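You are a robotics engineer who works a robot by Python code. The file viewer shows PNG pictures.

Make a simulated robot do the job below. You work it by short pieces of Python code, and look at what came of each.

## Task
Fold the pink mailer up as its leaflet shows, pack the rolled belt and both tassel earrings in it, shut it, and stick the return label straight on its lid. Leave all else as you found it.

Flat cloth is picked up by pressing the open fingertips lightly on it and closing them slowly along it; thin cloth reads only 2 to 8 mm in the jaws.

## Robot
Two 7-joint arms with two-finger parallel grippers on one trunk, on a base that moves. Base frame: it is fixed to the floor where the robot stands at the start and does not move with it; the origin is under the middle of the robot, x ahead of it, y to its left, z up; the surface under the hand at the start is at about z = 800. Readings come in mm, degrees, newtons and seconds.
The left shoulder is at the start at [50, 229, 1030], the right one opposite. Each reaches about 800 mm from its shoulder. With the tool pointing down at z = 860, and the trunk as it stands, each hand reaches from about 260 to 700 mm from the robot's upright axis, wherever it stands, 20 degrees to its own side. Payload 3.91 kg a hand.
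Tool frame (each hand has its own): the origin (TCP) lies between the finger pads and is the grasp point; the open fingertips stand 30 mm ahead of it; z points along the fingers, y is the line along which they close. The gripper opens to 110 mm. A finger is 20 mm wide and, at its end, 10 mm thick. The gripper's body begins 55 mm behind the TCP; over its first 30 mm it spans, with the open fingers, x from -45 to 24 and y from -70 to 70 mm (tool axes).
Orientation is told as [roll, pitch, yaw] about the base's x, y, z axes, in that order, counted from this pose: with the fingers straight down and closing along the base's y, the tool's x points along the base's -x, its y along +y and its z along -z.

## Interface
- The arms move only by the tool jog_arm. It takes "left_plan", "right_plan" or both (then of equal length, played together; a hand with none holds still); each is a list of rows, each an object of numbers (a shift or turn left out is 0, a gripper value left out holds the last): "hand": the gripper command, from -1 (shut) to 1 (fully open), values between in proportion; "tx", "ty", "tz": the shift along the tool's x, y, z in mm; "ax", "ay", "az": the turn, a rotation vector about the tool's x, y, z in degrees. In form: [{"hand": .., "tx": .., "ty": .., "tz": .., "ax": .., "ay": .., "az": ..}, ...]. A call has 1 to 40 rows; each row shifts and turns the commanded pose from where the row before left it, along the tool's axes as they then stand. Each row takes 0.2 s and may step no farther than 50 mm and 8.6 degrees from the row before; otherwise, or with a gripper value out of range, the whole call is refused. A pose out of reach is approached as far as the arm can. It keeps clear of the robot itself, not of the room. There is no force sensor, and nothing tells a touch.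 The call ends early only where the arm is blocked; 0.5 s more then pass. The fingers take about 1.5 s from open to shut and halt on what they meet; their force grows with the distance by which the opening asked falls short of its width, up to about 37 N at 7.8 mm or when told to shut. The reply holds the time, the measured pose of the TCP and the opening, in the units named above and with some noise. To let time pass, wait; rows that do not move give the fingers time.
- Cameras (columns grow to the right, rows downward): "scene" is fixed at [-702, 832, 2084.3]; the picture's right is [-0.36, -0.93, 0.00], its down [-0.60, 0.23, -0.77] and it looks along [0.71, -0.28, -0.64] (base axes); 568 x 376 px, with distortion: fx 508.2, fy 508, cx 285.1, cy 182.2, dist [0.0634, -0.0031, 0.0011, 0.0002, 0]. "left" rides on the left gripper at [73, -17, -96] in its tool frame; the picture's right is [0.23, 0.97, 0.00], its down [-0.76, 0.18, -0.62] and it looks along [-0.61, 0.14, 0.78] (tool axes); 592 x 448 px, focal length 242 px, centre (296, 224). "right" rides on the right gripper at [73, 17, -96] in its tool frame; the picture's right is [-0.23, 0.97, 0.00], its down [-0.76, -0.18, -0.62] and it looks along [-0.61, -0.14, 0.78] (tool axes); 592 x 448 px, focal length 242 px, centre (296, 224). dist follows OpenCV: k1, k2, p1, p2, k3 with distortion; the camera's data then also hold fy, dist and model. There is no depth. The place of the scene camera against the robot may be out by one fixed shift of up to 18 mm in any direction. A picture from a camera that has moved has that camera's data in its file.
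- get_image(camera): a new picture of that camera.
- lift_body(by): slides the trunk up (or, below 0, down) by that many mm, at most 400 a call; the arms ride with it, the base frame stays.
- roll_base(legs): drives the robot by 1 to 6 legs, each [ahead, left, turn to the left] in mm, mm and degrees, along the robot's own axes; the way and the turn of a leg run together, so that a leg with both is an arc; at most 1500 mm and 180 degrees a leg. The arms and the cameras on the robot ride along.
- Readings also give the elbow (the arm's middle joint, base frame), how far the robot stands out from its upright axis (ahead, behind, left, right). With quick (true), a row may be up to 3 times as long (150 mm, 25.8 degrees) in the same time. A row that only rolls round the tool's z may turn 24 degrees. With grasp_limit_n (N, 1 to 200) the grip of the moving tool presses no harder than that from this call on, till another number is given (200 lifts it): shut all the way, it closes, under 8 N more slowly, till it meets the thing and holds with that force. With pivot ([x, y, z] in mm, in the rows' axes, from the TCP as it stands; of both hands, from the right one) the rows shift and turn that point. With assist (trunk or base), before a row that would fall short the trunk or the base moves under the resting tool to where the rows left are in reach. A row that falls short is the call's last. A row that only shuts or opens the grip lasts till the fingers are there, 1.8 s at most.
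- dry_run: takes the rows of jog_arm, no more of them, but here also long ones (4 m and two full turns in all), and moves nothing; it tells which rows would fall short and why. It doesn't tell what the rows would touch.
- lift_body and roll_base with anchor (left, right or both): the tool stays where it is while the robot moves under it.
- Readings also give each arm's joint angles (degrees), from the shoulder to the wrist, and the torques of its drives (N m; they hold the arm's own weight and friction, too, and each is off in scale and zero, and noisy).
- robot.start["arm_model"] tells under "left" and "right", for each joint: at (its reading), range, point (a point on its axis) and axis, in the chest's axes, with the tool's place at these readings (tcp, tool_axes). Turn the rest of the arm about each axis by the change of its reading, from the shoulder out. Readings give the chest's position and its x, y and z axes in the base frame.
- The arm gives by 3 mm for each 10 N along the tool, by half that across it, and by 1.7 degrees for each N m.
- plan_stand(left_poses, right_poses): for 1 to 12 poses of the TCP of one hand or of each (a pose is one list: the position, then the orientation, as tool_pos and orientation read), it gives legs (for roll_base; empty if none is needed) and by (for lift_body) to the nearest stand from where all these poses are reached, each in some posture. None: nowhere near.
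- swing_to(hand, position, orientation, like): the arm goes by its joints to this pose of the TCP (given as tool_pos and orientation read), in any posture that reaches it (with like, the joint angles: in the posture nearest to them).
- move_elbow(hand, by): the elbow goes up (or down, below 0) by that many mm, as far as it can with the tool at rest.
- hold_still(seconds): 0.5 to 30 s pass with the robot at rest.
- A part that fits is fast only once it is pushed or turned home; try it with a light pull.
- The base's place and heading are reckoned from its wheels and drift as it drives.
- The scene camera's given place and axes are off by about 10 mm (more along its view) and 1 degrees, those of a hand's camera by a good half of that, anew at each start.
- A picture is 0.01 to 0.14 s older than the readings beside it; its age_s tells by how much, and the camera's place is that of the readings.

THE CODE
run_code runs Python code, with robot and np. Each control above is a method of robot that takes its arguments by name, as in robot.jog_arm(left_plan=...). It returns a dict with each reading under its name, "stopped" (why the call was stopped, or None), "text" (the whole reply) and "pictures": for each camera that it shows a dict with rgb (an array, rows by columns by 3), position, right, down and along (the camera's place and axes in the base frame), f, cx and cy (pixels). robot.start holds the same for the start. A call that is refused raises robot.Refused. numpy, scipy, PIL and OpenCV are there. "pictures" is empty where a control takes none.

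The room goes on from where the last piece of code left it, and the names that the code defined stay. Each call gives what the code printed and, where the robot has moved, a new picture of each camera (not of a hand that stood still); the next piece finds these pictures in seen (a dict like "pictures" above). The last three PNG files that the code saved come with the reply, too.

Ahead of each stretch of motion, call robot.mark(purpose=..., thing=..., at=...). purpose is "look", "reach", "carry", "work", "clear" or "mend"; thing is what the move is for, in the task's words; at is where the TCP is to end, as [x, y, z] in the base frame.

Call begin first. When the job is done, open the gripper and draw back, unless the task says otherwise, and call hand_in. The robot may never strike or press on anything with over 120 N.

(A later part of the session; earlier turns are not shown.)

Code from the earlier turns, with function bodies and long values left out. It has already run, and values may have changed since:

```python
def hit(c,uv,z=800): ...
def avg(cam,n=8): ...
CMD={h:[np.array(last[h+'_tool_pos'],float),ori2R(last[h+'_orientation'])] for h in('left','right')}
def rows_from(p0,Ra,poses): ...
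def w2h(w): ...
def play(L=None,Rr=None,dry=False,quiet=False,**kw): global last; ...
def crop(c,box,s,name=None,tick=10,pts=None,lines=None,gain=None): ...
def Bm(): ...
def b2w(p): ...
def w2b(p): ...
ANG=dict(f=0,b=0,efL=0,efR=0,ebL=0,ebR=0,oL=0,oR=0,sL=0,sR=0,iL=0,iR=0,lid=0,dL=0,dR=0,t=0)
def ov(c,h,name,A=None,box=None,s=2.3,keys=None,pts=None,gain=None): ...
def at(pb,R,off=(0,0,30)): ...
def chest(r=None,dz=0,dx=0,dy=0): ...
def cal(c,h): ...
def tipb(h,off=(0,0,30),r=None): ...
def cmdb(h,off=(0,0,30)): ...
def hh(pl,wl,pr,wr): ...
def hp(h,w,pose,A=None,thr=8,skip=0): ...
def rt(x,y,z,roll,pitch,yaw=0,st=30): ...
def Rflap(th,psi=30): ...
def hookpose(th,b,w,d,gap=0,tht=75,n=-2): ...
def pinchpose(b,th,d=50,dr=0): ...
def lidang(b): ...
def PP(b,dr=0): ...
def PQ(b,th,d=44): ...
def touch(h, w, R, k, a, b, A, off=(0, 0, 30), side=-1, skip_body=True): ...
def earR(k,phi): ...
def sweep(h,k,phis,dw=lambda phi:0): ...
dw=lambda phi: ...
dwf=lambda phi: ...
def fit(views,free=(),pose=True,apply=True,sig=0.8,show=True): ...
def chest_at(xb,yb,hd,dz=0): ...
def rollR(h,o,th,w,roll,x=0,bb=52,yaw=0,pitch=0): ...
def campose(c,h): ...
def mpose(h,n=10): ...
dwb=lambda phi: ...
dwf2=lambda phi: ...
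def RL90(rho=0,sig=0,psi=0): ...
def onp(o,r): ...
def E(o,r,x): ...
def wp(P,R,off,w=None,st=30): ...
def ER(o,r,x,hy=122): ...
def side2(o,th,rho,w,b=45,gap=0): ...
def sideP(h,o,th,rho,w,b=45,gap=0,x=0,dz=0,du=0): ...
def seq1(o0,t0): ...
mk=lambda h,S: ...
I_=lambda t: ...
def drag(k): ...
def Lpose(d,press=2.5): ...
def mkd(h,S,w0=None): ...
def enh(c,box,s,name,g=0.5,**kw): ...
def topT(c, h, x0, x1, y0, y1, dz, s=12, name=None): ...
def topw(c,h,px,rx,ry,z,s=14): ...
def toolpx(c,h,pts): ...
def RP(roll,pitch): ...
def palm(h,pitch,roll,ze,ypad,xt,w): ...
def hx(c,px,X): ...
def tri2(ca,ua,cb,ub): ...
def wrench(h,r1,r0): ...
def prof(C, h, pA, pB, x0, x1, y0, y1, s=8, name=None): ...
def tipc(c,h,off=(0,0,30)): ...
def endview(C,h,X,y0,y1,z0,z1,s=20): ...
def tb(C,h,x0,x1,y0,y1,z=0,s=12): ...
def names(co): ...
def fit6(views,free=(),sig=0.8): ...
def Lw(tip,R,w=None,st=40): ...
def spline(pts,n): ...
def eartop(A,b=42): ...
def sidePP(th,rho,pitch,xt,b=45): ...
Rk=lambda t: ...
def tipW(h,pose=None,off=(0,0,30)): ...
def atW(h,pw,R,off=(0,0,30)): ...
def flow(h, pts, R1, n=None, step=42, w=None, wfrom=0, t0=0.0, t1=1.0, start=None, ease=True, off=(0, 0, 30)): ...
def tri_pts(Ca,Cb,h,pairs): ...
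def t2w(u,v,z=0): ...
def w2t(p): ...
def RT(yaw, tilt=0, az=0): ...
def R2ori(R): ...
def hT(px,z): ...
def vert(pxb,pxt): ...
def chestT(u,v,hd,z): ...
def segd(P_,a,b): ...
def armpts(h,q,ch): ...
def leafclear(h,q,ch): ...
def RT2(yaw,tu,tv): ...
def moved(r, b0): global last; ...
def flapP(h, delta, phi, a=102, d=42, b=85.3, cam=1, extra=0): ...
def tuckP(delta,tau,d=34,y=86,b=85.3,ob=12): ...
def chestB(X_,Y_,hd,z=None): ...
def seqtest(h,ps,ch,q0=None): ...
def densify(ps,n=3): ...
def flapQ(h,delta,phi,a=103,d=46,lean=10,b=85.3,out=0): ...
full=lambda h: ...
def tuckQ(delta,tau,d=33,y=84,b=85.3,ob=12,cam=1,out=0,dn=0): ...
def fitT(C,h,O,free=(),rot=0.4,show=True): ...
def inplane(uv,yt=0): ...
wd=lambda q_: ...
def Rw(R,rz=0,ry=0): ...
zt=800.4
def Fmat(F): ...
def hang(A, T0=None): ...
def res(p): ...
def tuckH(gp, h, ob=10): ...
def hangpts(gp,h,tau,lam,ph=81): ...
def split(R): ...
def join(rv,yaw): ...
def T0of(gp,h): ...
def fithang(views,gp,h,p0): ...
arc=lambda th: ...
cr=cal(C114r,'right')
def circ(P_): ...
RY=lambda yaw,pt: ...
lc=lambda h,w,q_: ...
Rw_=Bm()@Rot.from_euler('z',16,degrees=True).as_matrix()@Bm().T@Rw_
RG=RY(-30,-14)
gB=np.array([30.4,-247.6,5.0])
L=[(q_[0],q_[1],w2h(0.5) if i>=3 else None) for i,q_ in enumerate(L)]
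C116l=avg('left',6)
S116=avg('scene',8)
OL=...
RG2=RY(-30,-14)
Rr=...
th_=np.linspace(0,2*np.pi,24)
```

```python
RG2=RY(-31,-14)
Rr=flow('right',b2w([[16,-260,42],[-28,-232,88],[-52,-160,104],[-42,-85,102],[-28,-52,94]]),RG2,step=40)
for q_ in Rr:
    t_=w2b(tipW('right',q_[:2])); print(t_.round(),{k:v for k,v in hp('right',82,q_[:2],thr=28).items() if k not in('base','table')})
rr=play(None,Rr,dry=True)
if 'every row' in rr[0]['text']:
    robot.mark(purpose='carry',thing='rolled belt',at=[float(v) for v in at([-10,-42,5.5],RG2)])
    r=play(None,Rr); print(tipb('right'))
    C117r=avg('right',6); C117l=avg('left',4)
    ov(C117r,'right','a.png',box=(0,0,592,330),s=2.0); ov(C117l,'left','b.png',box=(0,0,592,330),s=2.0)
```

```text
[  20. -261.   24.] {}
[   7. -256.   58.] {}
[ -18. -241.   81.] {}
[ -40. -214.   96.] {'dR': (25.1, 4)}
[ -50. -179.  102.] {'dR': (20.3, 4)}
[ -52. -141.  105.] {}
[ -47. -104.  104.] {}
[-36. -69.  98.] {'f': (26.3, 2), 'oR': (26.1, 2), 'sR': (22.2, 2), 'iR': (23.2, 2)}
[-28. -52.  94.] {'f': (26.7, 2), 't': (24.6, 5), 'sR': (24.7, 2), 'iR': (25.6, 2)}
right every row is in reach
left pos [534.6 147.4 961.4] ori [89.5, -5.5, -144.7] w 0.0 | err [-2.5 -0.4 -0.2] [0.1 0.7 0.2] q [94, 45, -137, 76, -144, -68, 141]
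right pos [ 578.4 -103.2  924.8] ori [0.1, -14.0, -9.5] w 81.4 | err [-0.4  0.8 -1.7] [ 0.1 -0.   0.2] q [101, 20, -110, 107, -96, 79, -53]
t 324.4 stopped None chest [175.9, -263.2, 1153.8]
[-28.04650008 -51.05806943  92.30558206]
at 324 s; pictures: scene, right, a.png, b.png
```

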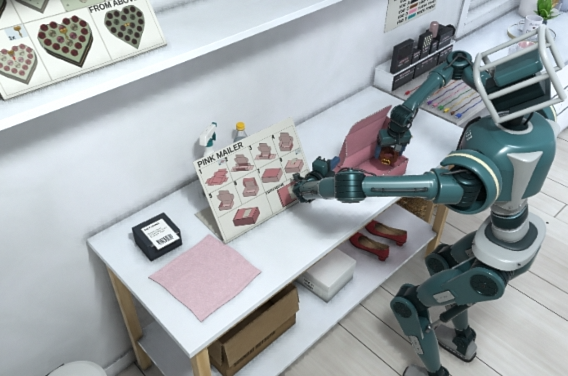

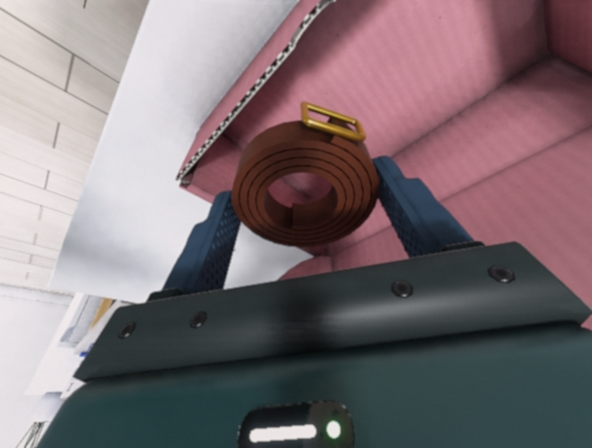

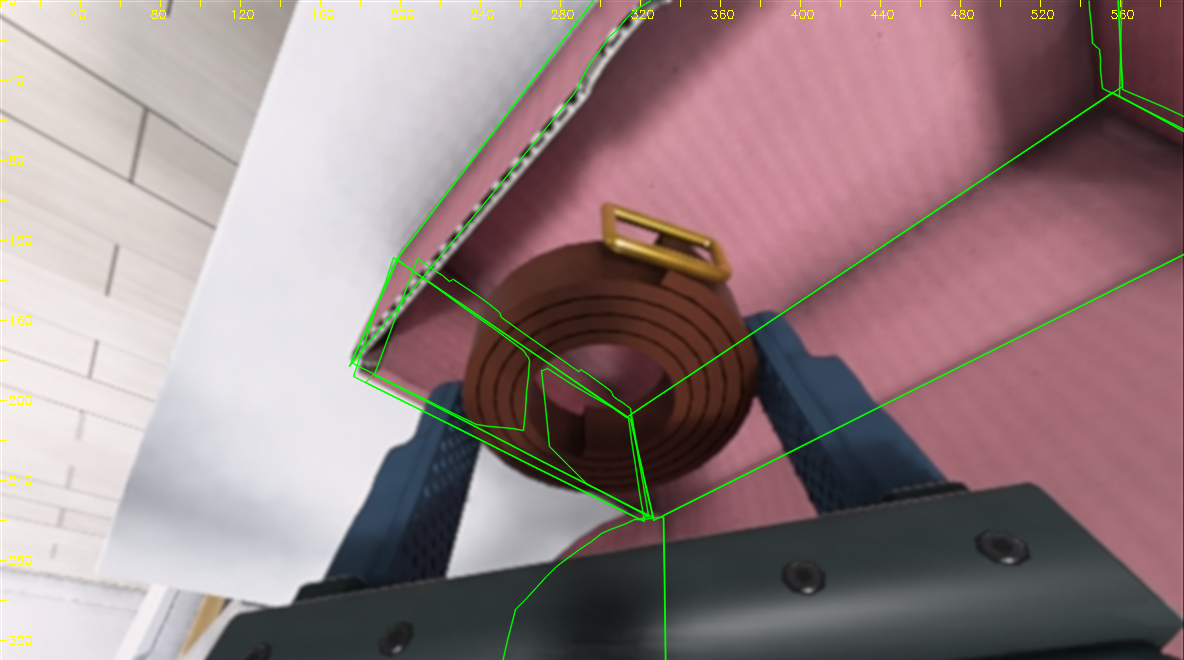

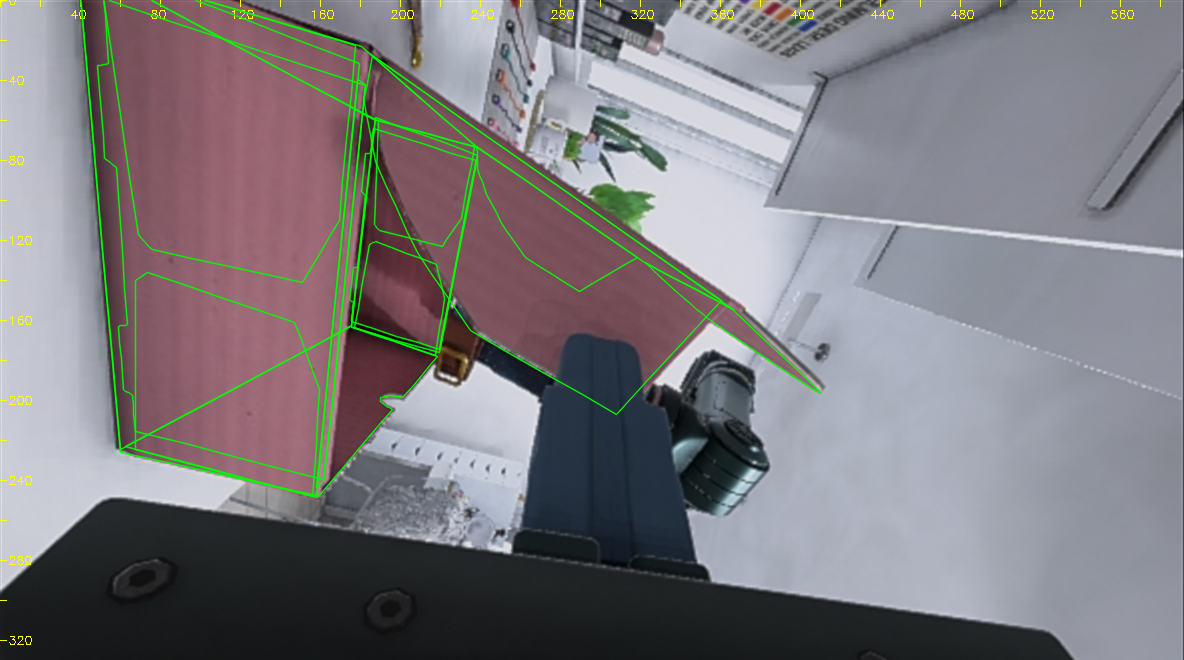

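```python
EAw={k:hit(cr,uv,zt+z) for k,uv,z in(('bead',(309.2,221),3),('mid',(323,191),6))}; EBw={k:hit(cr,uv,zt+z) for k,uv,z in(('bead',(474.5,141),4),('wide',(571.5,124),5))}
OR={('f',-115.7,72,-1):(179,181),('line',('f',115.7,72,-1),('f',-115.7,72,-1)):[(215,138.5),(290,47.5)],('line',('b',115.7,0,0),('b',-115.7,0,0)):[(400,158),(500,87)],('base',110,75.4,0):(551,54),
    ('line',('b',115.7,71.7,0),('b',-115.7,71.7,0)):[(450,196),(590,130)],('line',('f',115.7,0,-2),('f',-115.7,0,-2)):[(200,129),(297,0)],('line',('oR',-70,74,-2),('oR',70,74,-2)):[(183,187),(210,201)]}
p_=fit([(C117r,'right',OR)],free=('f',),apply=False)
p_=fit([(C117r,'right',OR),(C116l,'left',OL)],free=('f','lid','t','dL'),apply=True,show=False); ANG['dR']=ANG['dL']
RG2=RY(-31,-14)
Rr=flow('right',b2w([[-19,-46,62],[-12,-44,18]]),RG2,n=3,ease=False)+[(at([-10.5,-44,10],RG2),RG2,None),(at([-10,-44,6],RG2),RG2,None)]
for q_ in Rr: print(w2b(tipW('right',q_[:2])).round(),{k:v for k,v in hp('right',94,q_[:2],thr=20).items() if k not in('base','table')})
r=play(None,Rr); print(tipb('right'))
C118r=avg('right',4); ov(C118r,'right','a.png',box=(0,0,592,330),s=2.0);
```

```text
pose [ 3.7  3.7 -0.4] +- [1.4 1.4 0.3] {'f': '86.0+-0.6'} cam [[-0.0, -0.0, 1.3]]
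res [-0.  -0.   1.1  0.8 -3.  -1.   0.7 -5.2 -0.1 -0.1 -0.7  3.3  0.1 -0.5  1.9 -2.1 -2.   0.1  0.1 -0.  -0. ]
pose [ 1.6  1.8 -0.2] +- [1.4 2.  0.2] {'f': '86.5+-0.6', 'lid': '19.1+-0.3', 't': '6.5+-3.2', 'dL': '52.2+-1.3'} cam [[-1.4, -1.3, 0.8], [1.4, 1.3, -2.3]]
[-21. -47.  70.] {'efR': (15.7, 2), 'oR': (18.4, 2), 'sR': (10.7, 2), 'iR': (10.3, 2)}
[-15. -44.  44.] {'f': (18.9, 3), 'efR': (18.6, 2), 'sR': (13.7, 3), 'iR': (12.8, 2)}
[-12. -44.  18.] {'f': (16.7, 3), 'efR': (18.9, 2), 'sR': (17.3, 3), 'iR': (12.3, 2)}
[-10. -44.  10.] {'f': (15.5, 4), 'efR': (18.9, 2), 'sR': (18.3, 3), 'iR': (12.0, 2)}
[-10. -44.   6.] {'f': (12.0, 4), 'efR': (18.8, 3), 'sR': (18.9, 3), 'iR': (11.8, 2)}
left pos [534.5 147.4 961.6] ori [89.5, -5.5, -144.7] w 0.0 | err [-2.6 -0.4  0. ] [0.1 0.7 0.2] q [94, 45, -137, 76, -144, -68, 141]
right pos [591.8 -85.6 839.7] ori [0.0, -13.9, -9.4] w 81.3 | err [-1.5  2.2  1.2] [0.  0.1 0.4] q [92, 15, -117, 97, -104, 72, -54]
t 325.8 stopped None chest [175.8, -263.3, 1153.5]
[-10.65569337 -41.3660188    7.19291506]
at 326 s; pictures: scene, right, a.png
```

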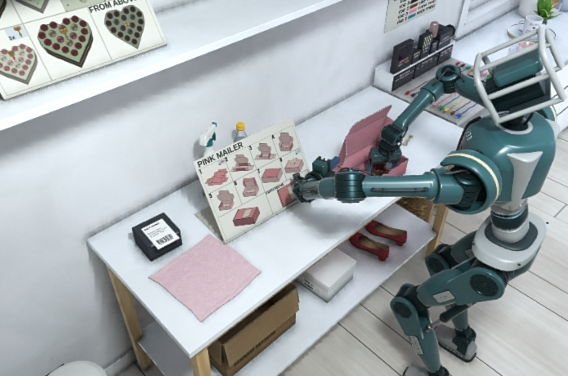

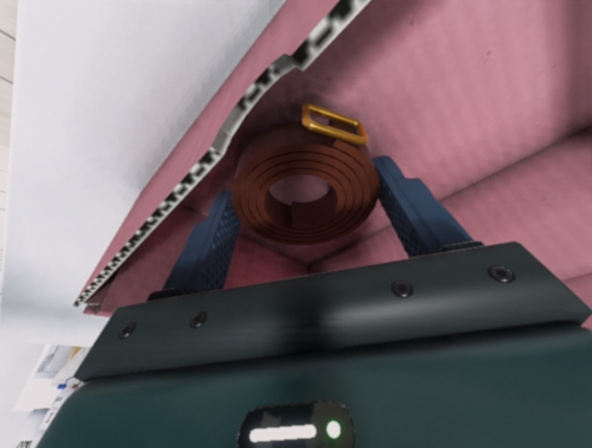

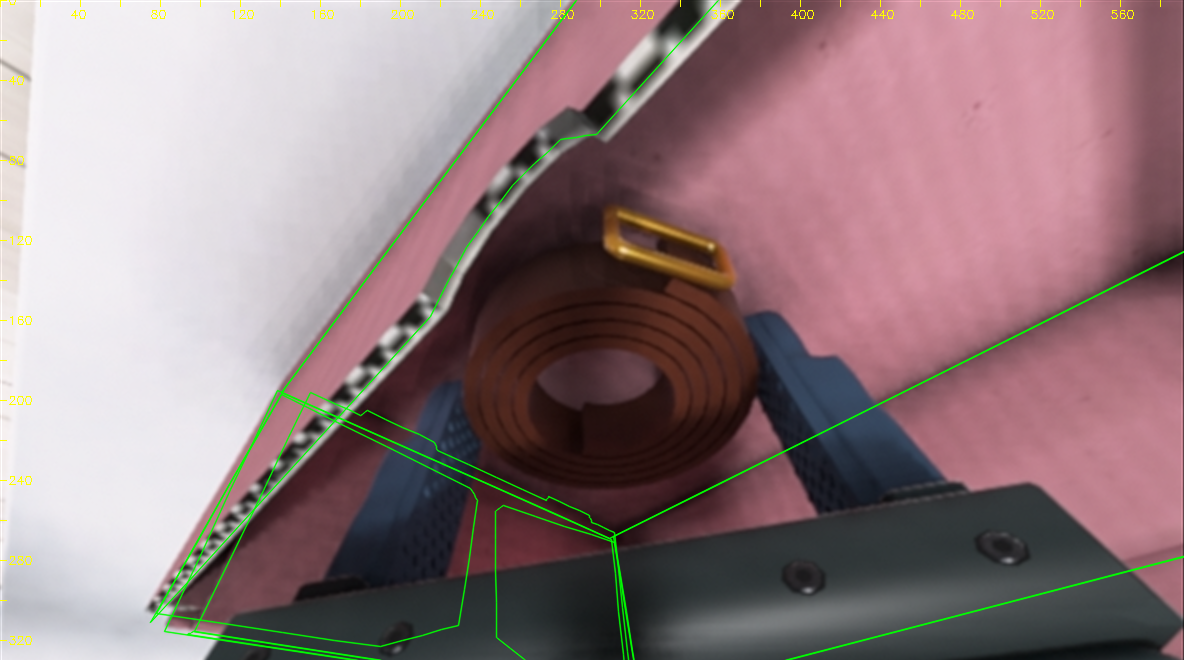

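```python
bA=w2b(EAw['bead']); dA=w2b(EAw['mid'])-bA; dA[2]=0; dA/=np.linalg.norm(dA); gA=bA+36*dA; yawA=np.degrees(np.arctan2(-dA[1],-dA[0])); print(gA.round(),yawA)
bB=w2b(EBw['bead']); dB=w2b(EBw['wide'])-bB; dB[2]=0; dB/=np.linalg.norm(dB); gB_=bB+36*dB; yawB=np.degrees(np.arctan2(dB[1],dB[0])); print(gB_.round(),yawB)
R_=CMD['right'][1]; t0=cmdb('right')
Rr=[(CMD['right'][0],R_,w2h(94)),(at(t0+[-3,1,20],R_),R_,None),(at(t0+[-10,0,56],R_),R_,None)]
RA=RY(yawA,0)
Rr+=flow('right',b2w([[-32,-56,96],[-50,-120,104],[-48,-190,102],[-10,-268,84],[gA[0]-4,gA[1],42]]),RA,start=Rr[-1][:2],step=42,t0=0.42,t1=1.0,n=12)
Rr=[(q_[0],q_[1],w2h(42) if i>=5 else q_[2]) for i,q_ in enumerate(Rr)]
for i,q_ in enumerate(Rr): print(w2b(tipW('right',q_[:2])).round(),{k:v for k,v in hp('right',94 if i<7 else 60,q_[:2],thr=22).items() if k not in('base','table')})
print(max(np.linalg.norm([x_['ax'],x_['ay'],x_['az']]) for x_ in rows_from(*CMD['right'],Rr)))
rr=play(None,Rr,dry=True)
```

```text
[  54. -297.    0.] -72.43623178333966
[ 153. -162.    1.] 45.49870340473336
[-10. -44.   6.] {'f': (12.0, 4), 'efR': (18.8, 3), 'oR': (21.6, 2), 'sR': (18.9, 3), 'iR': (11.8, 2)}
[-13. -43.  26.] {'f': (17.4, 3), 'efR': (19.9, 3), 'sR': (17.3, 3), 'iR': (13.4, 2)}
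[-20. -44.  62.] {'f': (20.1, 2), 'efR': (19.0, 2), 'oR': (21.8, 2), 'sR': (15.1, 2), 'iR': (13.5, 2)}
[-25. -47.  77.] {'f': (18.8, 2), 'efR': (18.7, 2), 'oR': (19.8, 2), 'sR': (12.0, 2), 'iR': (12.2, 2)}
[-35. -63. 101.] {}
[-45. -92. 106.] {}
[ -50. -123.  104.] {}
[ -52. -155.  103.] {}
[ -49. -186.  102.] {'dR': (20.3, 4)}
[ -41. -217.  100.] {}
[ -28. -245.   94.] {}
[ -10. -268.   84.] {}
[  13. -284.   69.] {}
[  38. -293.   51.] {}
[  50. -297.   42.] {}
6.269926299527668
right every row is in reach
at 326 s; pictures: scene
```

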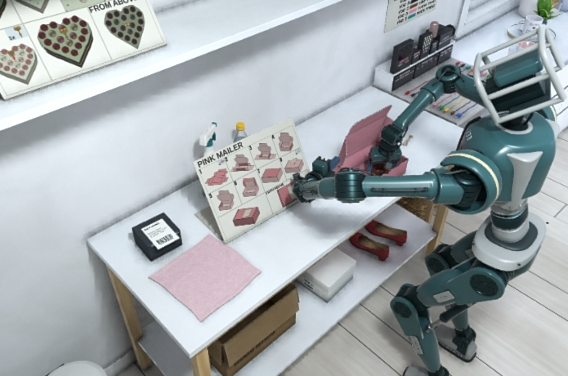

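```python
robot.mark(purpose='reach',thing='tassel earring',at=[float(v) for v in at([gA[0],gA[1],0],RA)])
r=play(None,Rr); print(tipb('right'))
C119r=avg('right',6); C119l=avg('left',4)
crop(C119r,(220,60,400,260),5,'a.png',gain=1.3); ov(C119l,'left','b.png',box=(0,0,592,330),s=2.0);
```

```text
left pos [534.4 147.5 961.6] ori [89.5, -5.5, -144.7] w 0.0 | err [-2.7 -0.3  0. ] [0.1 0.7 0.2] q [95, 45, -137, 76, -144, -68, 141]
right pos [ 749.2 -302.3  875.7] ori [-0.1, 0.0, -51.0] w 42.2 | err [1.  0.8 0.3] [-0.1  0.1  0.2] q [98, 56, -116, 95, -87, 70, -61]
t 329.6 stopped None chest [177.2, -261.3, 1149.7]
[  51.51033687 -296.65910349   42.3144552 ]
at 330 s; pictures: scene, right, a.png, b.png
```

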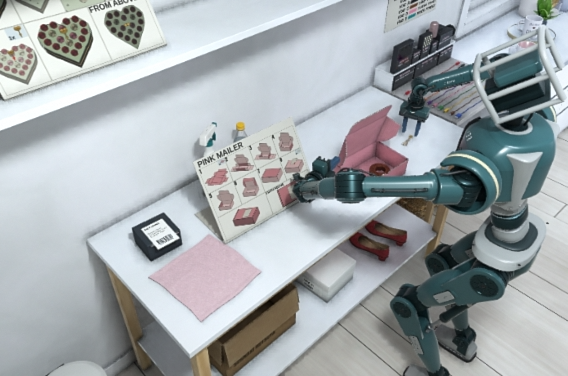

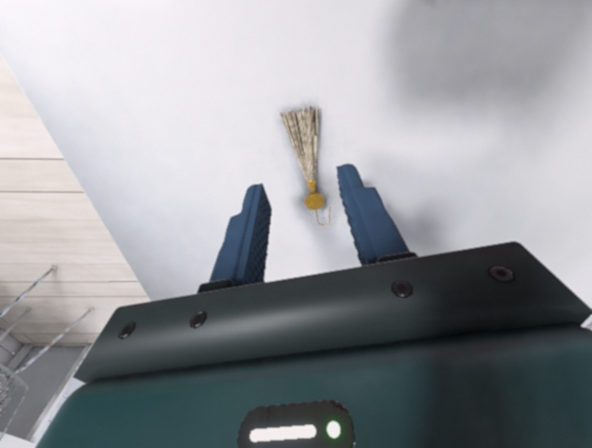

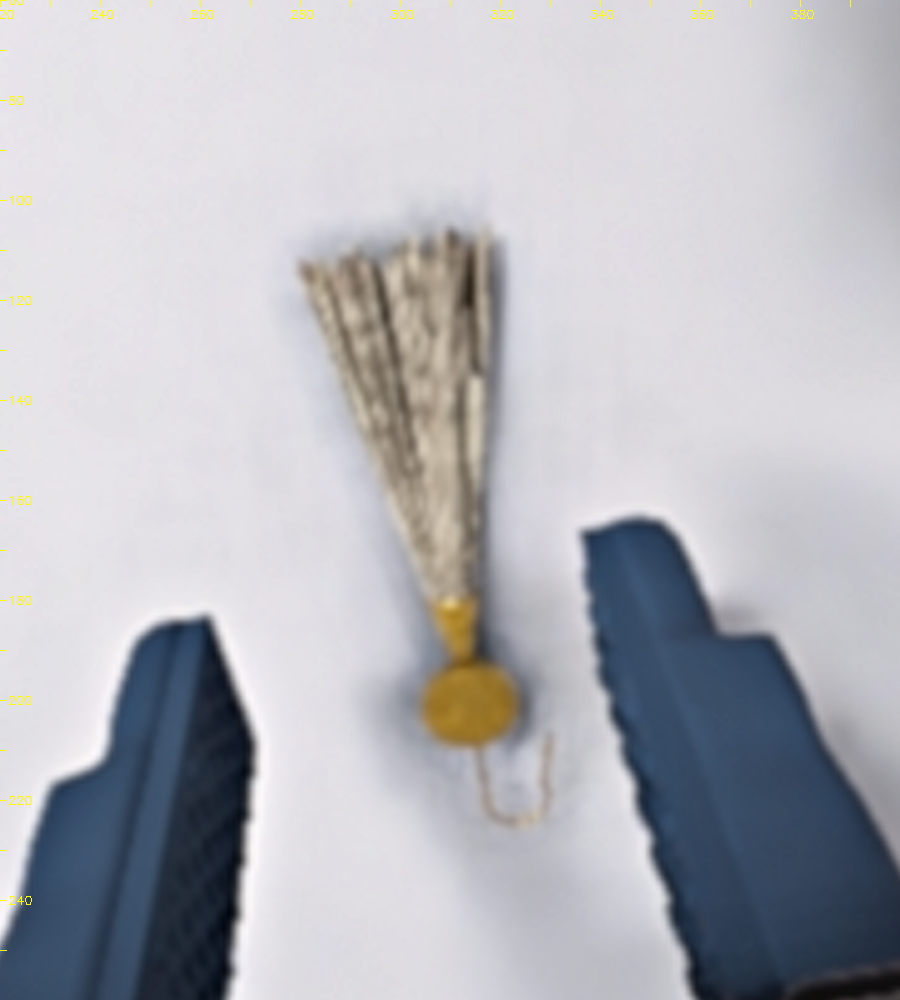

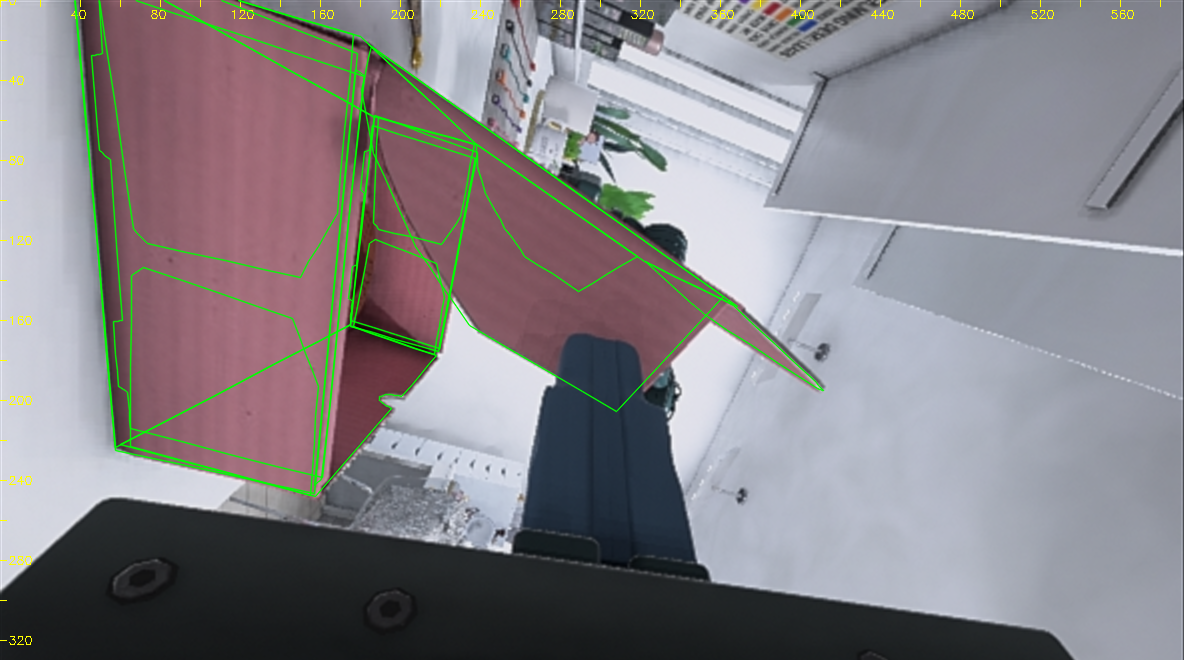

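```python
cr=cal(C119r,'right'); bA=w2b(hit(cr,(314,200.5),zt+2)); wA=w2b(hit(cr,(299,109),zt+2)); dA=wA-bA; print(np.linalg.norm(dA)); dA[2]=0; dA/=np.linalg.norm(dA); gA=bA+36*dA; yawA=np.degrees(np.arctan2(-dA[1],-dA[0])); print(gA.round(1),yawA)
RA=RY(yawA,0); t0=cmdb('right')
Rr=[(at([*(t0[:2]+(gA[:2]-t0[:2])*f_),z],RA),RA,w2h(w_)) for f_,z,w_ in((0.7,26,38),(1,10,34),(1,2,34),(1,-2.3,34))]
Rr.append(Rr[-1][:2]+(-1,))
r=play(None,Rr,grasp_limit_n=13); print(tipb('right'))
C120r=avg('right',4); crop(C120r,(220,40,400,280),4,'a.png',gain=1.3);
```

```text
71.58686470619597
[  55.9 -297.2   -1. ] -75.50304158997281
left pos [534.5 147.4 961.5] ori [89.5, -5.5, -144.7] w 0.0 | err [-2.6 -0.4 -0.1] [0.1 0.7 0.2] q [94, 44, -137, 76, -144, -69, 141]
right pos [ 754.4 -297.9  832.2] ori [-0.2, 0.0, -54.1] w 16.6 | err [1.  3.3 1.1] [-0.1  0.2  0.2] q [92, 53, -118, 90, -89, 64, -59]
t 332.4 stopped None chest [175.8, -261.5, 1156.5]
[  57.89782365 -294.44700824   -1.18540772]
at 332 s; pictures: scene, right, a.png
```

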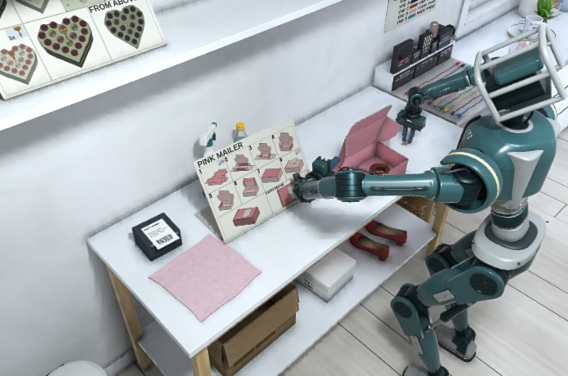

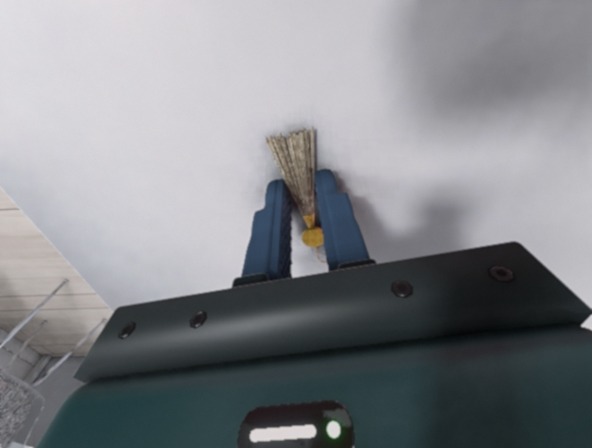

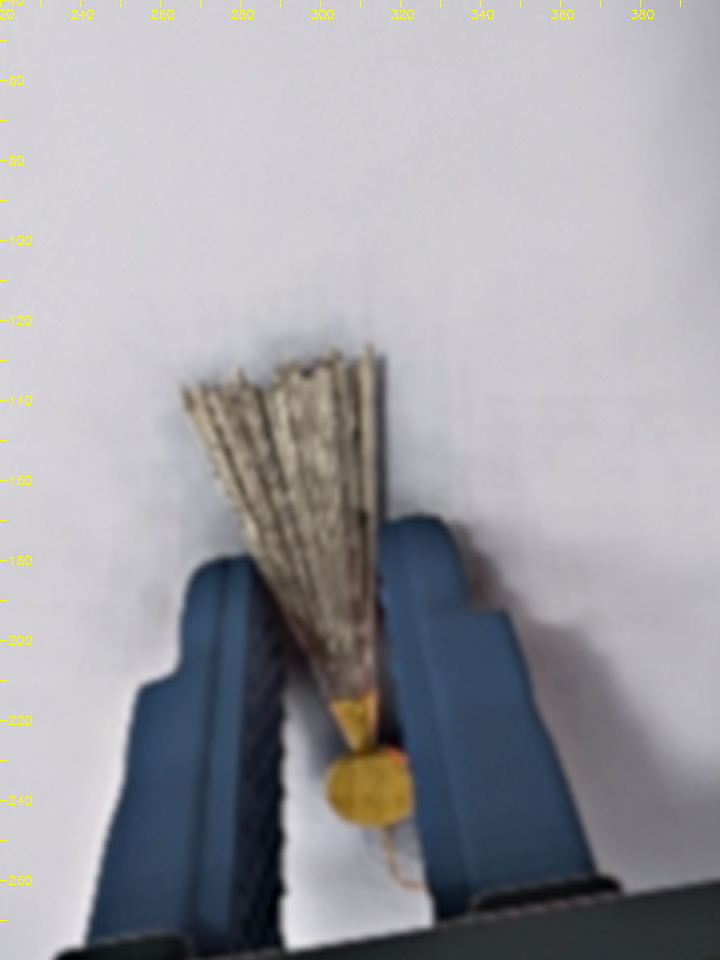

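```python
for X_,Y_,yaw,pt in((-12,30,-10,-9),(-12,30,-5,-8),(-16,30,-8,-7),(6,68,8,-13),(4,66,0,-12),(6,68,-8,-13)):
    R_=RY(yaw,pt); print((X_,Y_,yaw,pt),[{k:v for k,v in hp('right',30,(at([X_+dx,Y_,z],R_),R_),thr=16).items() if k not in('base','table')} for z,dx in((7,0),(40,-6),(84,-22))])
RP1=RY(-8,-9); t0=cmdb('right')
Rr=[(at(t0+[0,0,12],RA),RA,None)]
Rr+=flow('right',b2w([[38,-285,48],[-20,-225,92],[-46,-130,104],[-40,-30,102],[-26,22,80],[-17,30,40],[-14,30,16]]),RP1,start=Rr[-1][:2],step=42,t0=0.0,t1=0.62)+[(at([-13,30,9.5],RP1),RP1,None),(at([-13,30,6],RP1),RP1,None)]
for i,q_ in enumerate(Rr): print(w2b(tipW('right',q_[:2])).round(),{k:v for k,v in hp('right',17,q_[:2],thr=22).items() if k not in('base','table')},hh(CMD['left'],0,q_,17)[0])
rr=play(None,Rr,dry=True)
```

```text
(-12, 30, -10, -9) [{}, {}, {}]
(-12, 30, -5, -8) [{}, {}, {}]
(-16, 30, -8, -7) [{}, {}, {}]
(6, 68, 8, -13) [{'efL': (15.3, 4), 'oL': (11.8, 4), 'sL': (11.0, 4), 'iL': (12.0, 4)}, {'sL': (14.3, 1), 'iL': (14.1, 1)}, {}]
(4, 66, 0, -12) [{'oL': (12.2, 4), 'sL': (11.7, 4), 'iL': (12.7, 4)}, {'dL': (15.4, 4)}, {}]
(6, 68, -8, -13) [{'efL': (15.5, 4), 'oL': (11.4, 4), 'sL': (11.0, 4), 'iL': (11.0, 1), 'dL': (13.3, 4)}, {'sL': (12.1, 1), 'iL': (12.0, 1), 'dL': (11.7, 4)}, {'dL': (15.2, 4)}]
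[  56. -297.   10.] {} 363.8
[  49. -293.   26.] {} 355.2
[  33. -281.   55.] {} 342.8
[  10. -262.   75.] {} 329.2
[ -12. -237.   88.] {} 317.0
[ -30. -206.   96.] {'dR': (15.2, 4)} 304.8
[ -40. -172.  101.] {'dR': (8.6, 4)} 281.9
[ -45. -137.  104.] {} 251.4
[ -47. -101.  105.] {} 220.4
[-45. -65. 105.] {} 183.6
[-40. -30. 102.] {} 147.7
[-32.   4.  94.] {} 112.1
[-23.  27.  69.] {} 87.4
[-16.  30.  34.] {} 83.1
[-14.  30.  16.] {} 84.6
[-13.  30.  10.] {} 85.8
[-13.  30.   6.] {} 85.8
right every row is in reach
at 332 s; pictures: scene
```

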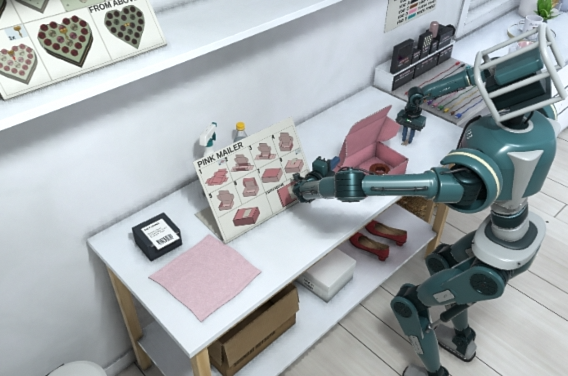

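```python
RP1=RY(-8,-8)
Rr=[(at(t0+[0,0,12],RA),RA,None)]
Rr+=flow('right',b2w([[34,-286,48],[-34,-228,90],[-62,-135,102],[-48,-35,102],[-27,22,84],[-17,30,42],[-14,30,16]]),RP1,start=Rr[-1][:2],step=42,t0=0.0,t1=0.6)+[(at([-13,30,9],RP1),RP1,None),(at([-13,30,5.2],RP1),RP1,None)]
print([min([v[0] for k,v in hp('right',17,q_[:2],thr=60).items() if k not in('base','table')]+[60]) for q_ in Rr])
robot.mark(purpose='carry',thing='tassel earring',at=[float(v) for v in Rr[-1][0]])
r=play(None,Rr[:2],quiet=True); print(r['right_gripper_width']); C121r=avg('right',2)
if r['right_gripper_width']>10:
    r=play(None,Rr[2:]); print(tipb('right'))
    C122r=avg('right',4); ov(C122r,'right','a.png',box=(0,0,592,330),s=2.0)
```

```text
[56.5, 48.1, 29.9, 42.5, 35.2, 25.6, 13.7, 27.3, 27.5, 32.6, 36.1, 32.2, 29.5, 27.9, 28.5, 27.4, 25.3]
16.6
left pos [534.6 147.  961.5] ori [89.5, -5.5, -144.7] w 0.0 | err [-2.5 -0.8 -0.1] [0.1 0.7 0.2] q [95, 45, -137, 77, -144, -68, 141]
right pos [565.4 -19.5 837.2] ori [-0.2, -8.0, 13.5] w 15.6 | err [-1.5  2.5 -1.1] [-0.2 -0.   0.3] q [90, 7, -112, 86, -97, 69, -81]
t 337.4 stopped None chest [176.4, -261.8, 1148.5]
[-13.45568249  32.81247625   4.10654844]
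at 337 s; pictures: scene, right, a.png
```

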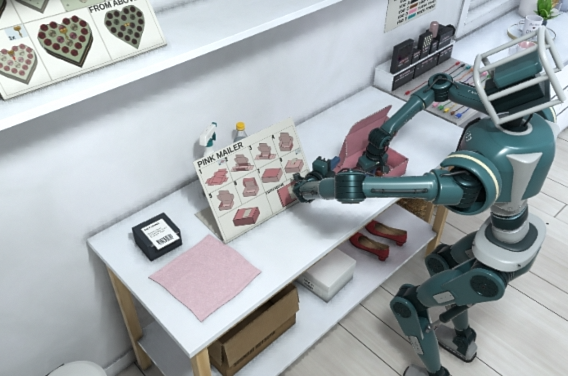

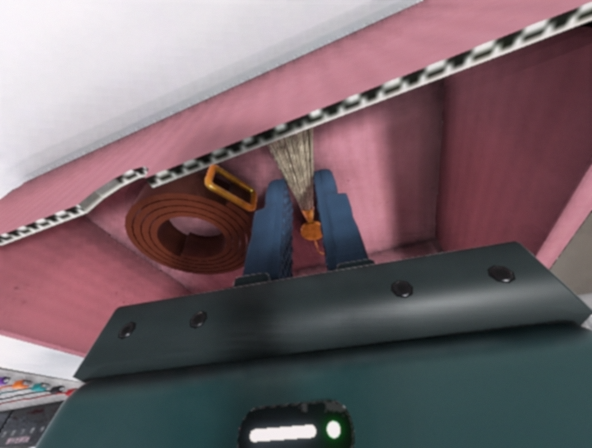

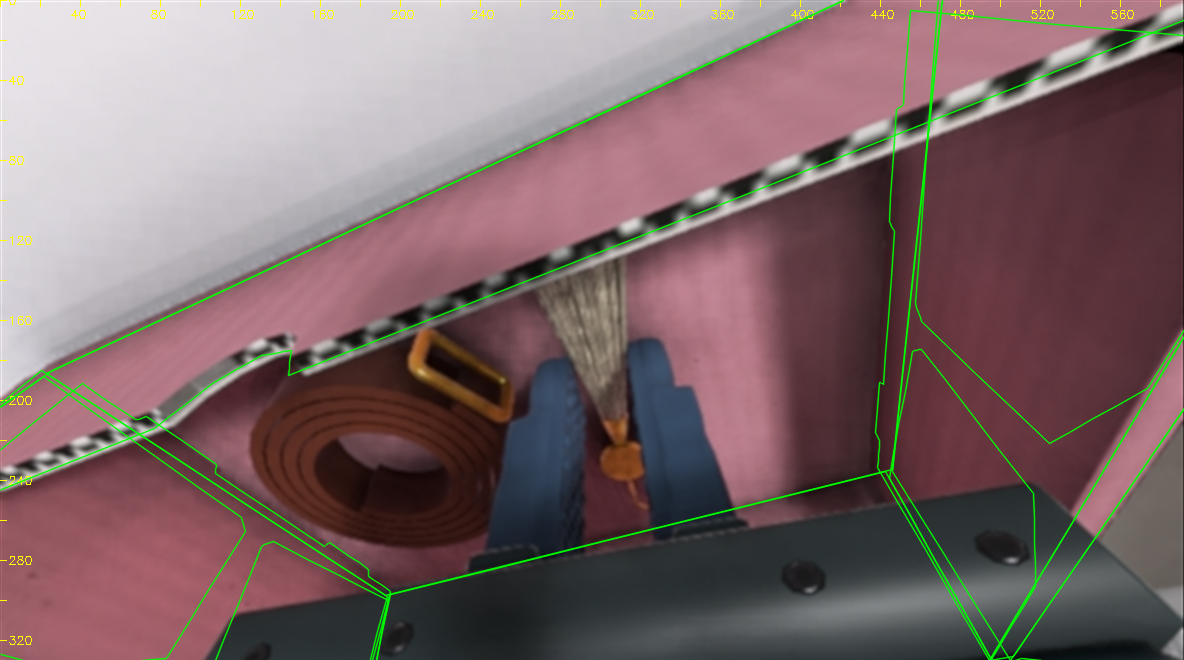

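```python
R_=CMD['right'][1]; t0=cmdb('right'); RBe=RY(yawB,0)
Rr=[(CMD['right'][0],R_,w2h(29)),(at(t0+[-3,0,20],R_),R_,None),(at(t0+[-9,-2,56],R_),R_,None)]
Rr+=flow('right',b2w([[-34,8,96],[-52,-60,104],[-58,-150,102],[-5,-232,88],[85,-228,64],[gB_[0]-4,gB_[1]-5,42]]),RBe,start=Rr[-1][:2],step=44,t0=0.3,t1=0.9)
Rr=[(q_[0],q_[1],w2h(42) if i>=6 else q_[2]) for i,q_ in enumerate(Rr)]
for i,q_ in enumerate(Rr): print(w2b(tipW('right',q_[:2])).round(),{k:v for k,v in hp('right',30 if i<6 else 42,q_[:2],thr=24).items() if k not in('base','table')})
ex=[(at([gB_[0],gB_[1],-2],RBe),RBe,None)]; print(hp('right',36,ex[0][:2],thr=30))
rr=play(None,Rr+ex,dry=True); print([int(a_[0][3]) for a_ in seqtest('right',Rr+ex,chest())])
```

```text
[-13.  30.   5.] {}
[-16.  30.  25.] {}
[-22.  28.  61.] {}
[-28.  20.  79.] {}
[-40.  -9. 104.] {}
[-50. -49. 105.] {}
[-57. -89. 103.] {}
[ -60. -131.  103.] {}
[ -52. -171.  101.] {}
[ -34. -207.   95.] {'dR': (14.8, 4)}
[  -3. -233.   87.] {'dR': (20.4, 4)}
[  36. -241.   77.] {}
[  75. -233.   67.] {}
[ 109. -212.   57.] {}
[ 137. -183.   47.] {}
[ 149. -167.   42.] {}
{'table': np.float64(0.0)}
right right hand would fall short: row 15, 16, 17 (row 15: joint 7 at its end (1 is at the shoulder); short by 40.0 mm and 5.0 degrees; another posture of the arm reaches the last pose; with assist the robot looks for a place from which the rows are in reach)
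[86, 88, 92, 95, 103, 111, 118, 122, 123, 120, 113, 103, 91, 78, 66, 60, 54]
at 337 s; pictures: scene
```

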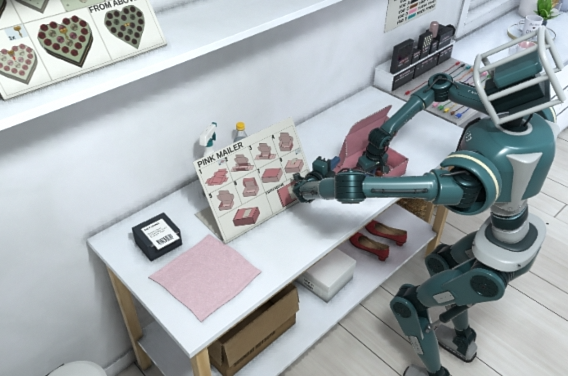

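```python
def pathB(yw):
    RBe=RY(yw,0); Rr=[(CMD['right'][0],R_,w2h(29)),(at(t0+[-3,0,20],R_),R_,None),(at(t0+[-9,-2,56],R_),R_,None)]
    Rr+=flow('right',b2w([[-34,8,96],[-54,-60,104],[-62,-150,102],[-12,-238,86],[85,-232,62],[gB_[0]-4,gB_[1]-5,42]]),RBe,start=Rr[-1][:2],step=45,t0=0.35,t1=1.0)
    return [(q_[0],q_[1],w2h(44) if i>=6 else q_[2]) for i,q_ in enumerate(Rr)],RBe
for yw in(45,41,37,33):
    Rr,RBe=pathB(yw); ex=[(at([gB_[0],gB_[1],-2],RBe),RBe,None)]; print(yw,end=' '); play(None,Rr+ex,dry=True); print([int(a_[0][6]) for a_ in seqtest('right',Rr+ex,chest())])
```

```text
45 right right hand would fall short: row 15, 16, 17 (row 15: joint 7 at its end (1 is at the shoulder); short by 5.0 mm and 1.0 degrees; another posture of the arm reaches the last pose; with assist the robot looks for a place from which the rows are in reach)
[-81, -81, -80, -79, -77, -76, -77, -84, -97, -113, -129, -142, -154, -164, -172, -172, -172]
41 right right hand would fall short: row 16, 17 (row 16: joint 7 at its end (1 is at the shoulder); short by 17.0 mm and 4.0 degrees; another posture of the arm reaches the last pose; with assist the robot looks for a place from which the rows are in reach)
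[-81, -81, -80, -79, -77, -76, -77, -84, -97, -112, -127, -140, -151, -161, -170, -172, -172]
37 right right hand would fall short: row 16, 17 (row 16: joint 7 at its end (1 is at the shoulder); short by 6.0 mm and 1.0 degrees; another posture of the arm reaches the last pose; with assist the robot looks for a place from which the rows are in reach)
[-81, -81, -80, -79, -77, -76, -77, -83, -96, -111, -125, -138, -148, -158, -167, -172, -172]
33 right right hand would fall short: row 17 (row 17: joint 7 at its end (1 is at the shoulder); short by 6.0 mm and 0.0 degrees; another posture of the arm reaches the last pose; with assist the robot looks for a place from which the rows are in reach)
[-81, -81, -80, -79, -77, -76, -77, -83, -95, -110, -124, -136, -146, -155, -163, -170, -172]
at 337 s; pictures: scene
```

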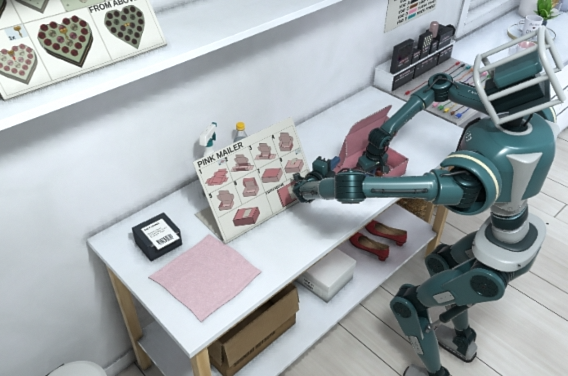

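```python
Rr,RBe=pathB(29); ex=[(at([gB_[0],gB_[1],-2],RBe),RBe,None)]
print([min([v[0] for k,v in hp('right',44,q_[:2],thr=60).items() if k not in('base','table')]+[60]) for q_ in Rr])
rr=play(None,Rr+ex,dry=True)
if 'every row' in rr[0]['text']:
    robot.mark(purpose='reach',thing='second tassel earring',at=[float(v) for v in ex[0][0]])
    r=play(None,Rr); print(tipb('right'))
    C123r=avg('right',6); crop(C123r,(220,40,400,260),4.5,'a.png',gain=1.3)
```

```text
[25.3, 29.2, 30.2, 31.4, 34.9, 34.6, 27.4, 26.9, 28.1, 13.6, 34.2, 45.7, 47.3, 48.9, 41.2, 38.8]
right every row is in reach
left pos [534.7 147.2 961.3] ori [89.5, -5.5, -144.7] w 0.0 | err [-2.4 -0.6 -0.3] [0.1 0.7 0.2] q [94, 45, -137, 76, -144, -68, 141]
right pos [ 792.4 -142.8  874.8] ori [0.1, 0.2, 50.7] w 43.8 | err [-0.9  3.4 -0.6] [-0.1  0.2  0.5] q [90, 26, -109, 60, -80, 74, -168]
t 341.2 stopped None chest [176.6, -262.1, 1151.5]
[ 149.38031887 -163.55205772   41.41463797]
at 341 s; pictures: scene, right, a.png
```

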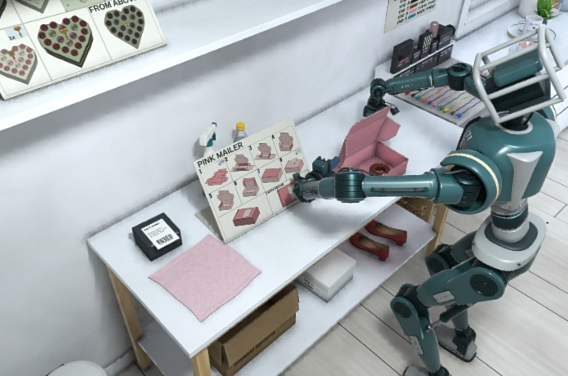

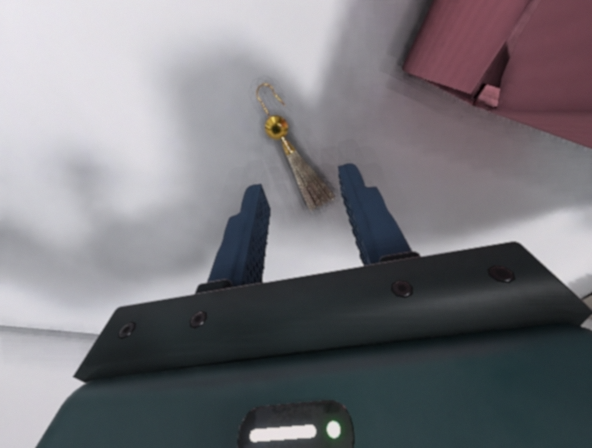

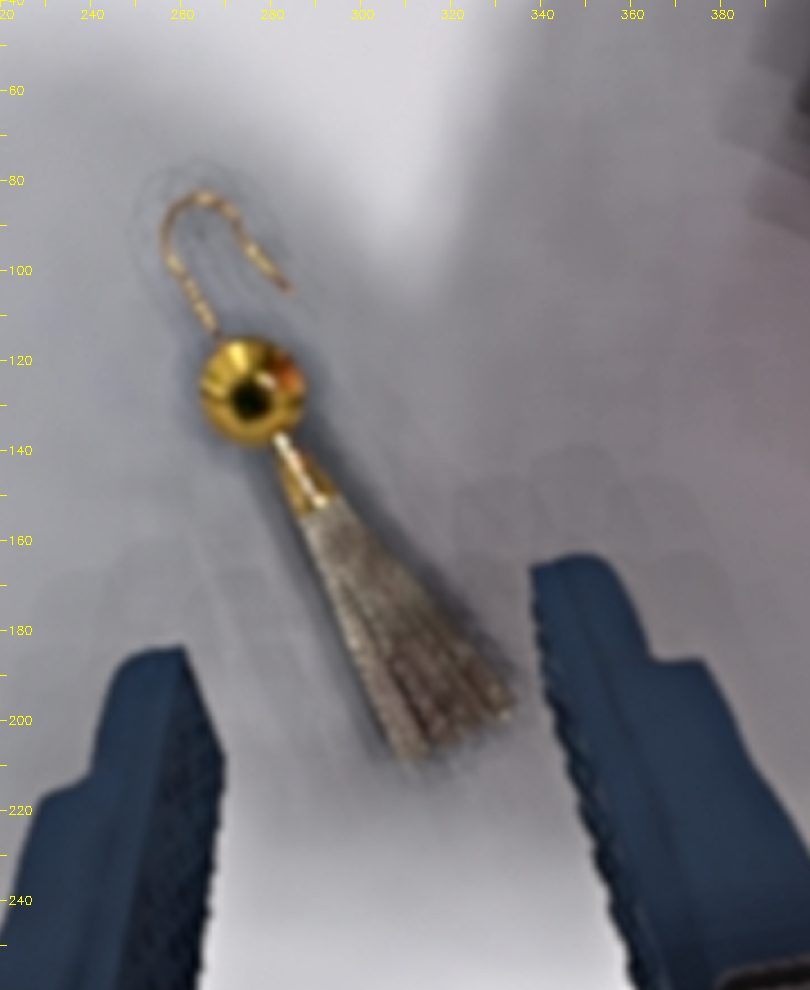

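```python
cr=cal(C123r,'right'); bB=w2b(hit(cr,(276,126.5),zt+2)); wB=w2b(hit(cr,(322,204),zt+2)); dB=wB-bB; print(np.linalg.norm(dB)); dB[2]=0; dB/=np.linalg.norm(dB); gB_=bB+35*dB; print(gB_.round(1),np.degrees(np.arctan2(dB[1],dB[0])))
t0=cmdb('right'); gc=gB_[:2]-np.array([0.5,2.5])
Rr=[(at([*(t0[:2]+(gc-t0[:2])*f_),z],RBe),RBe,w2h(w_)) for f_,z,w_ in((0.7,26,40),(1,10,36),(1,2,36),(1,-2.3,36))]
Rr.append(Rr[-1][:2]+(-1,))
rr=play(None,Rr,dry=True)
if 'every row' in rr[0]['text']:
    r=play(None,Rr,grasp_limit_n=13); print(tipb('right'))
    C124r=avg('right',4); crop(C124r,(220,30,400,280),4,'a.png',gain=1.3)
```

```text
72.48769456347381
[ 155.9 -162.4   -1. ] 45.1135021036684
right every row is in reach
left pos [534.6 147.  961.5] ori [89.5, -5.5, -144.7] w 0.0 | err [-2.5 -0.8 -0.1] [0.1 0.7 0.2] q [94, 45, -137, 76, -144, -68, 141]
right pos [ 795.5 -138.4  830.7] ori [0.1, 0.1, 50.7] w 13.9 | err [-3.   3.5 -0.4] [-0.   0.1  0.5] q [85, 22, -109, 53, -81, 70, -170]
t 344.4 stopped None chest [176.6, -262.4, 1151.5]
[ 153.90682534 -160.5444585    -2.6854991 ]
at 344 s; pictures: scene, right, a.png
```

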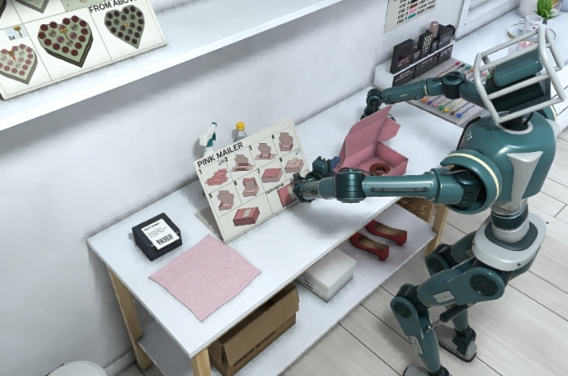

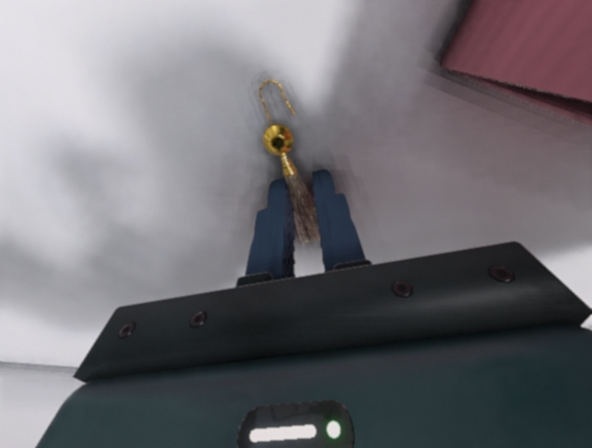

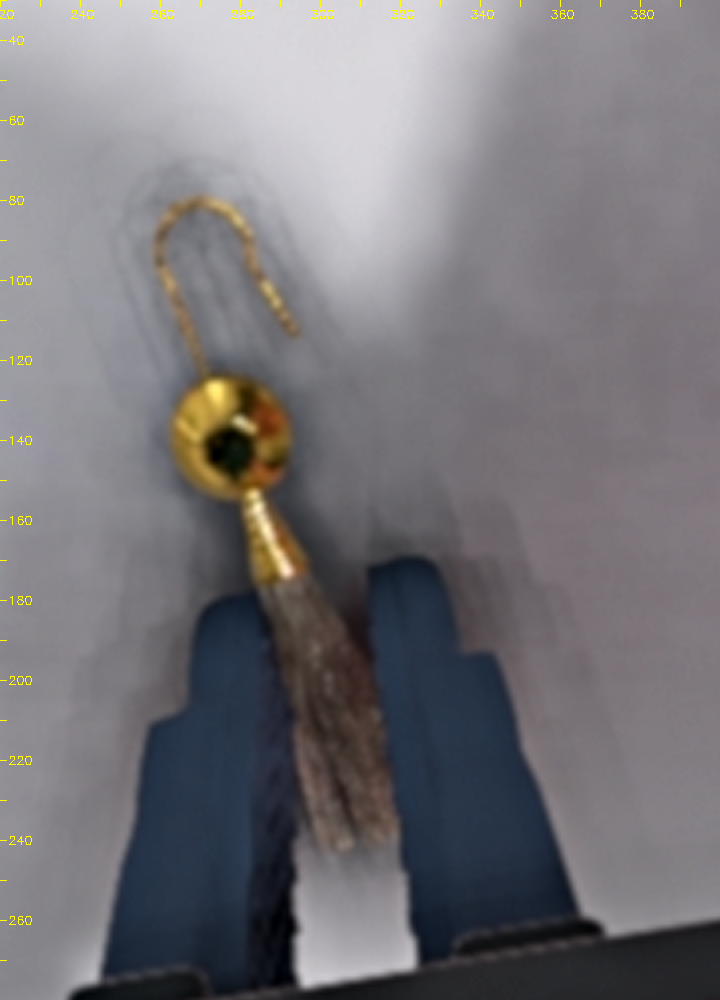

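```python
RP2=RY(0,-11); t0=cmdb('right')
Rr=[(at(t0+[0,0,12],RBe),RBe,None)]
Rr+=flow('right',b2w([[128,-196,46],[60,-246,70],[-25,-238,92],[-62,-140,106],[-46,-20,108],[-22,54,100],[-2,67,56],[5,68,22]]),RP2,start=Rr[-1][:2],step=45,t0=0.0,t1=0.45)+[(at([6,68,12],RP2),RP2,None),(at([6,68,6.5],RP2),RP2,None)]
for q_ in Rr: print(w2b(tipW('right',q_[:2])).round(),w2b(tipW('right',q_[:2],off=(60,-7,30))).round(),{k:v for k,v in hp('right',14,q_[:2],thr=20).items() if k not in('base','table')},hh(CMD['left'],0,q_,17)[0])
rr=play(None,Rr,dry=True)
```

```text
[ 155. -165.   10.] [ 106. -200.   10.] {} 299.1
[ 146. -176.   25.] [  94. -208.   23.] {} 306.5
[ 123. -201.   50.] [  70. -229.   47.] {} 323.2
[  93. -228.   63.] [  38. -252.   58.] {} 343.0
[  57. -247.   71.] [   0. -267.   64.] {} 356.2
[  16. -252.   80.] [ -41. -268.   73.] {} 358.6
[ -22. -240.   91.] [ -80. -252.   82.] {} 348.3
[ -48. -208.  100.] [-107. -216.   88.] {} 321.3
[ -59. -168.  104.] [-118. -175.   93.] {} 284.1
[ -62. -126.  106.] [-121. -133.   95.] {} 243.8
[-59. -84. 106.] [-118.  -91.   95.] {} 202.4
[-51. -43. 107.] [-110.  -50.   95.] {} 160.8
[-42.  -2. 110.] [-101.   -9.   98.] {} 120.3
[-30.  38. 108.] [-89.  31.  97.] {} 80.1
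[-12.  63.  82.] [-71.  56.  71.] {'dL': (16.4, 4)} 47.8
[ 1. 68. 43.] [-58.  61.  31.] {'dL': (10.5, 4)} 42.8
[ 5. 68. 22.] [-54.  61.  11.] {'dL': (11.1, 4)} 43.7
[ 6. 68. 12.] [-53.  61.   1.] {'oL': (17.9, 4), 'sL': (17.4, 4), 'iL': (18.4, 4), 'dL': (12.2, 4)} 45.5
[ 6. 68.  6.] [-53.  61.  -5.] {'efL': (16.4, 4), 'oL': (12.4, 4), 'sL': (11.9, 4), 'iL': (12.9, 4), 'dL': (13.0, 4)} 45.5
right every row is in reach
at 344 s; pictures: scene
```

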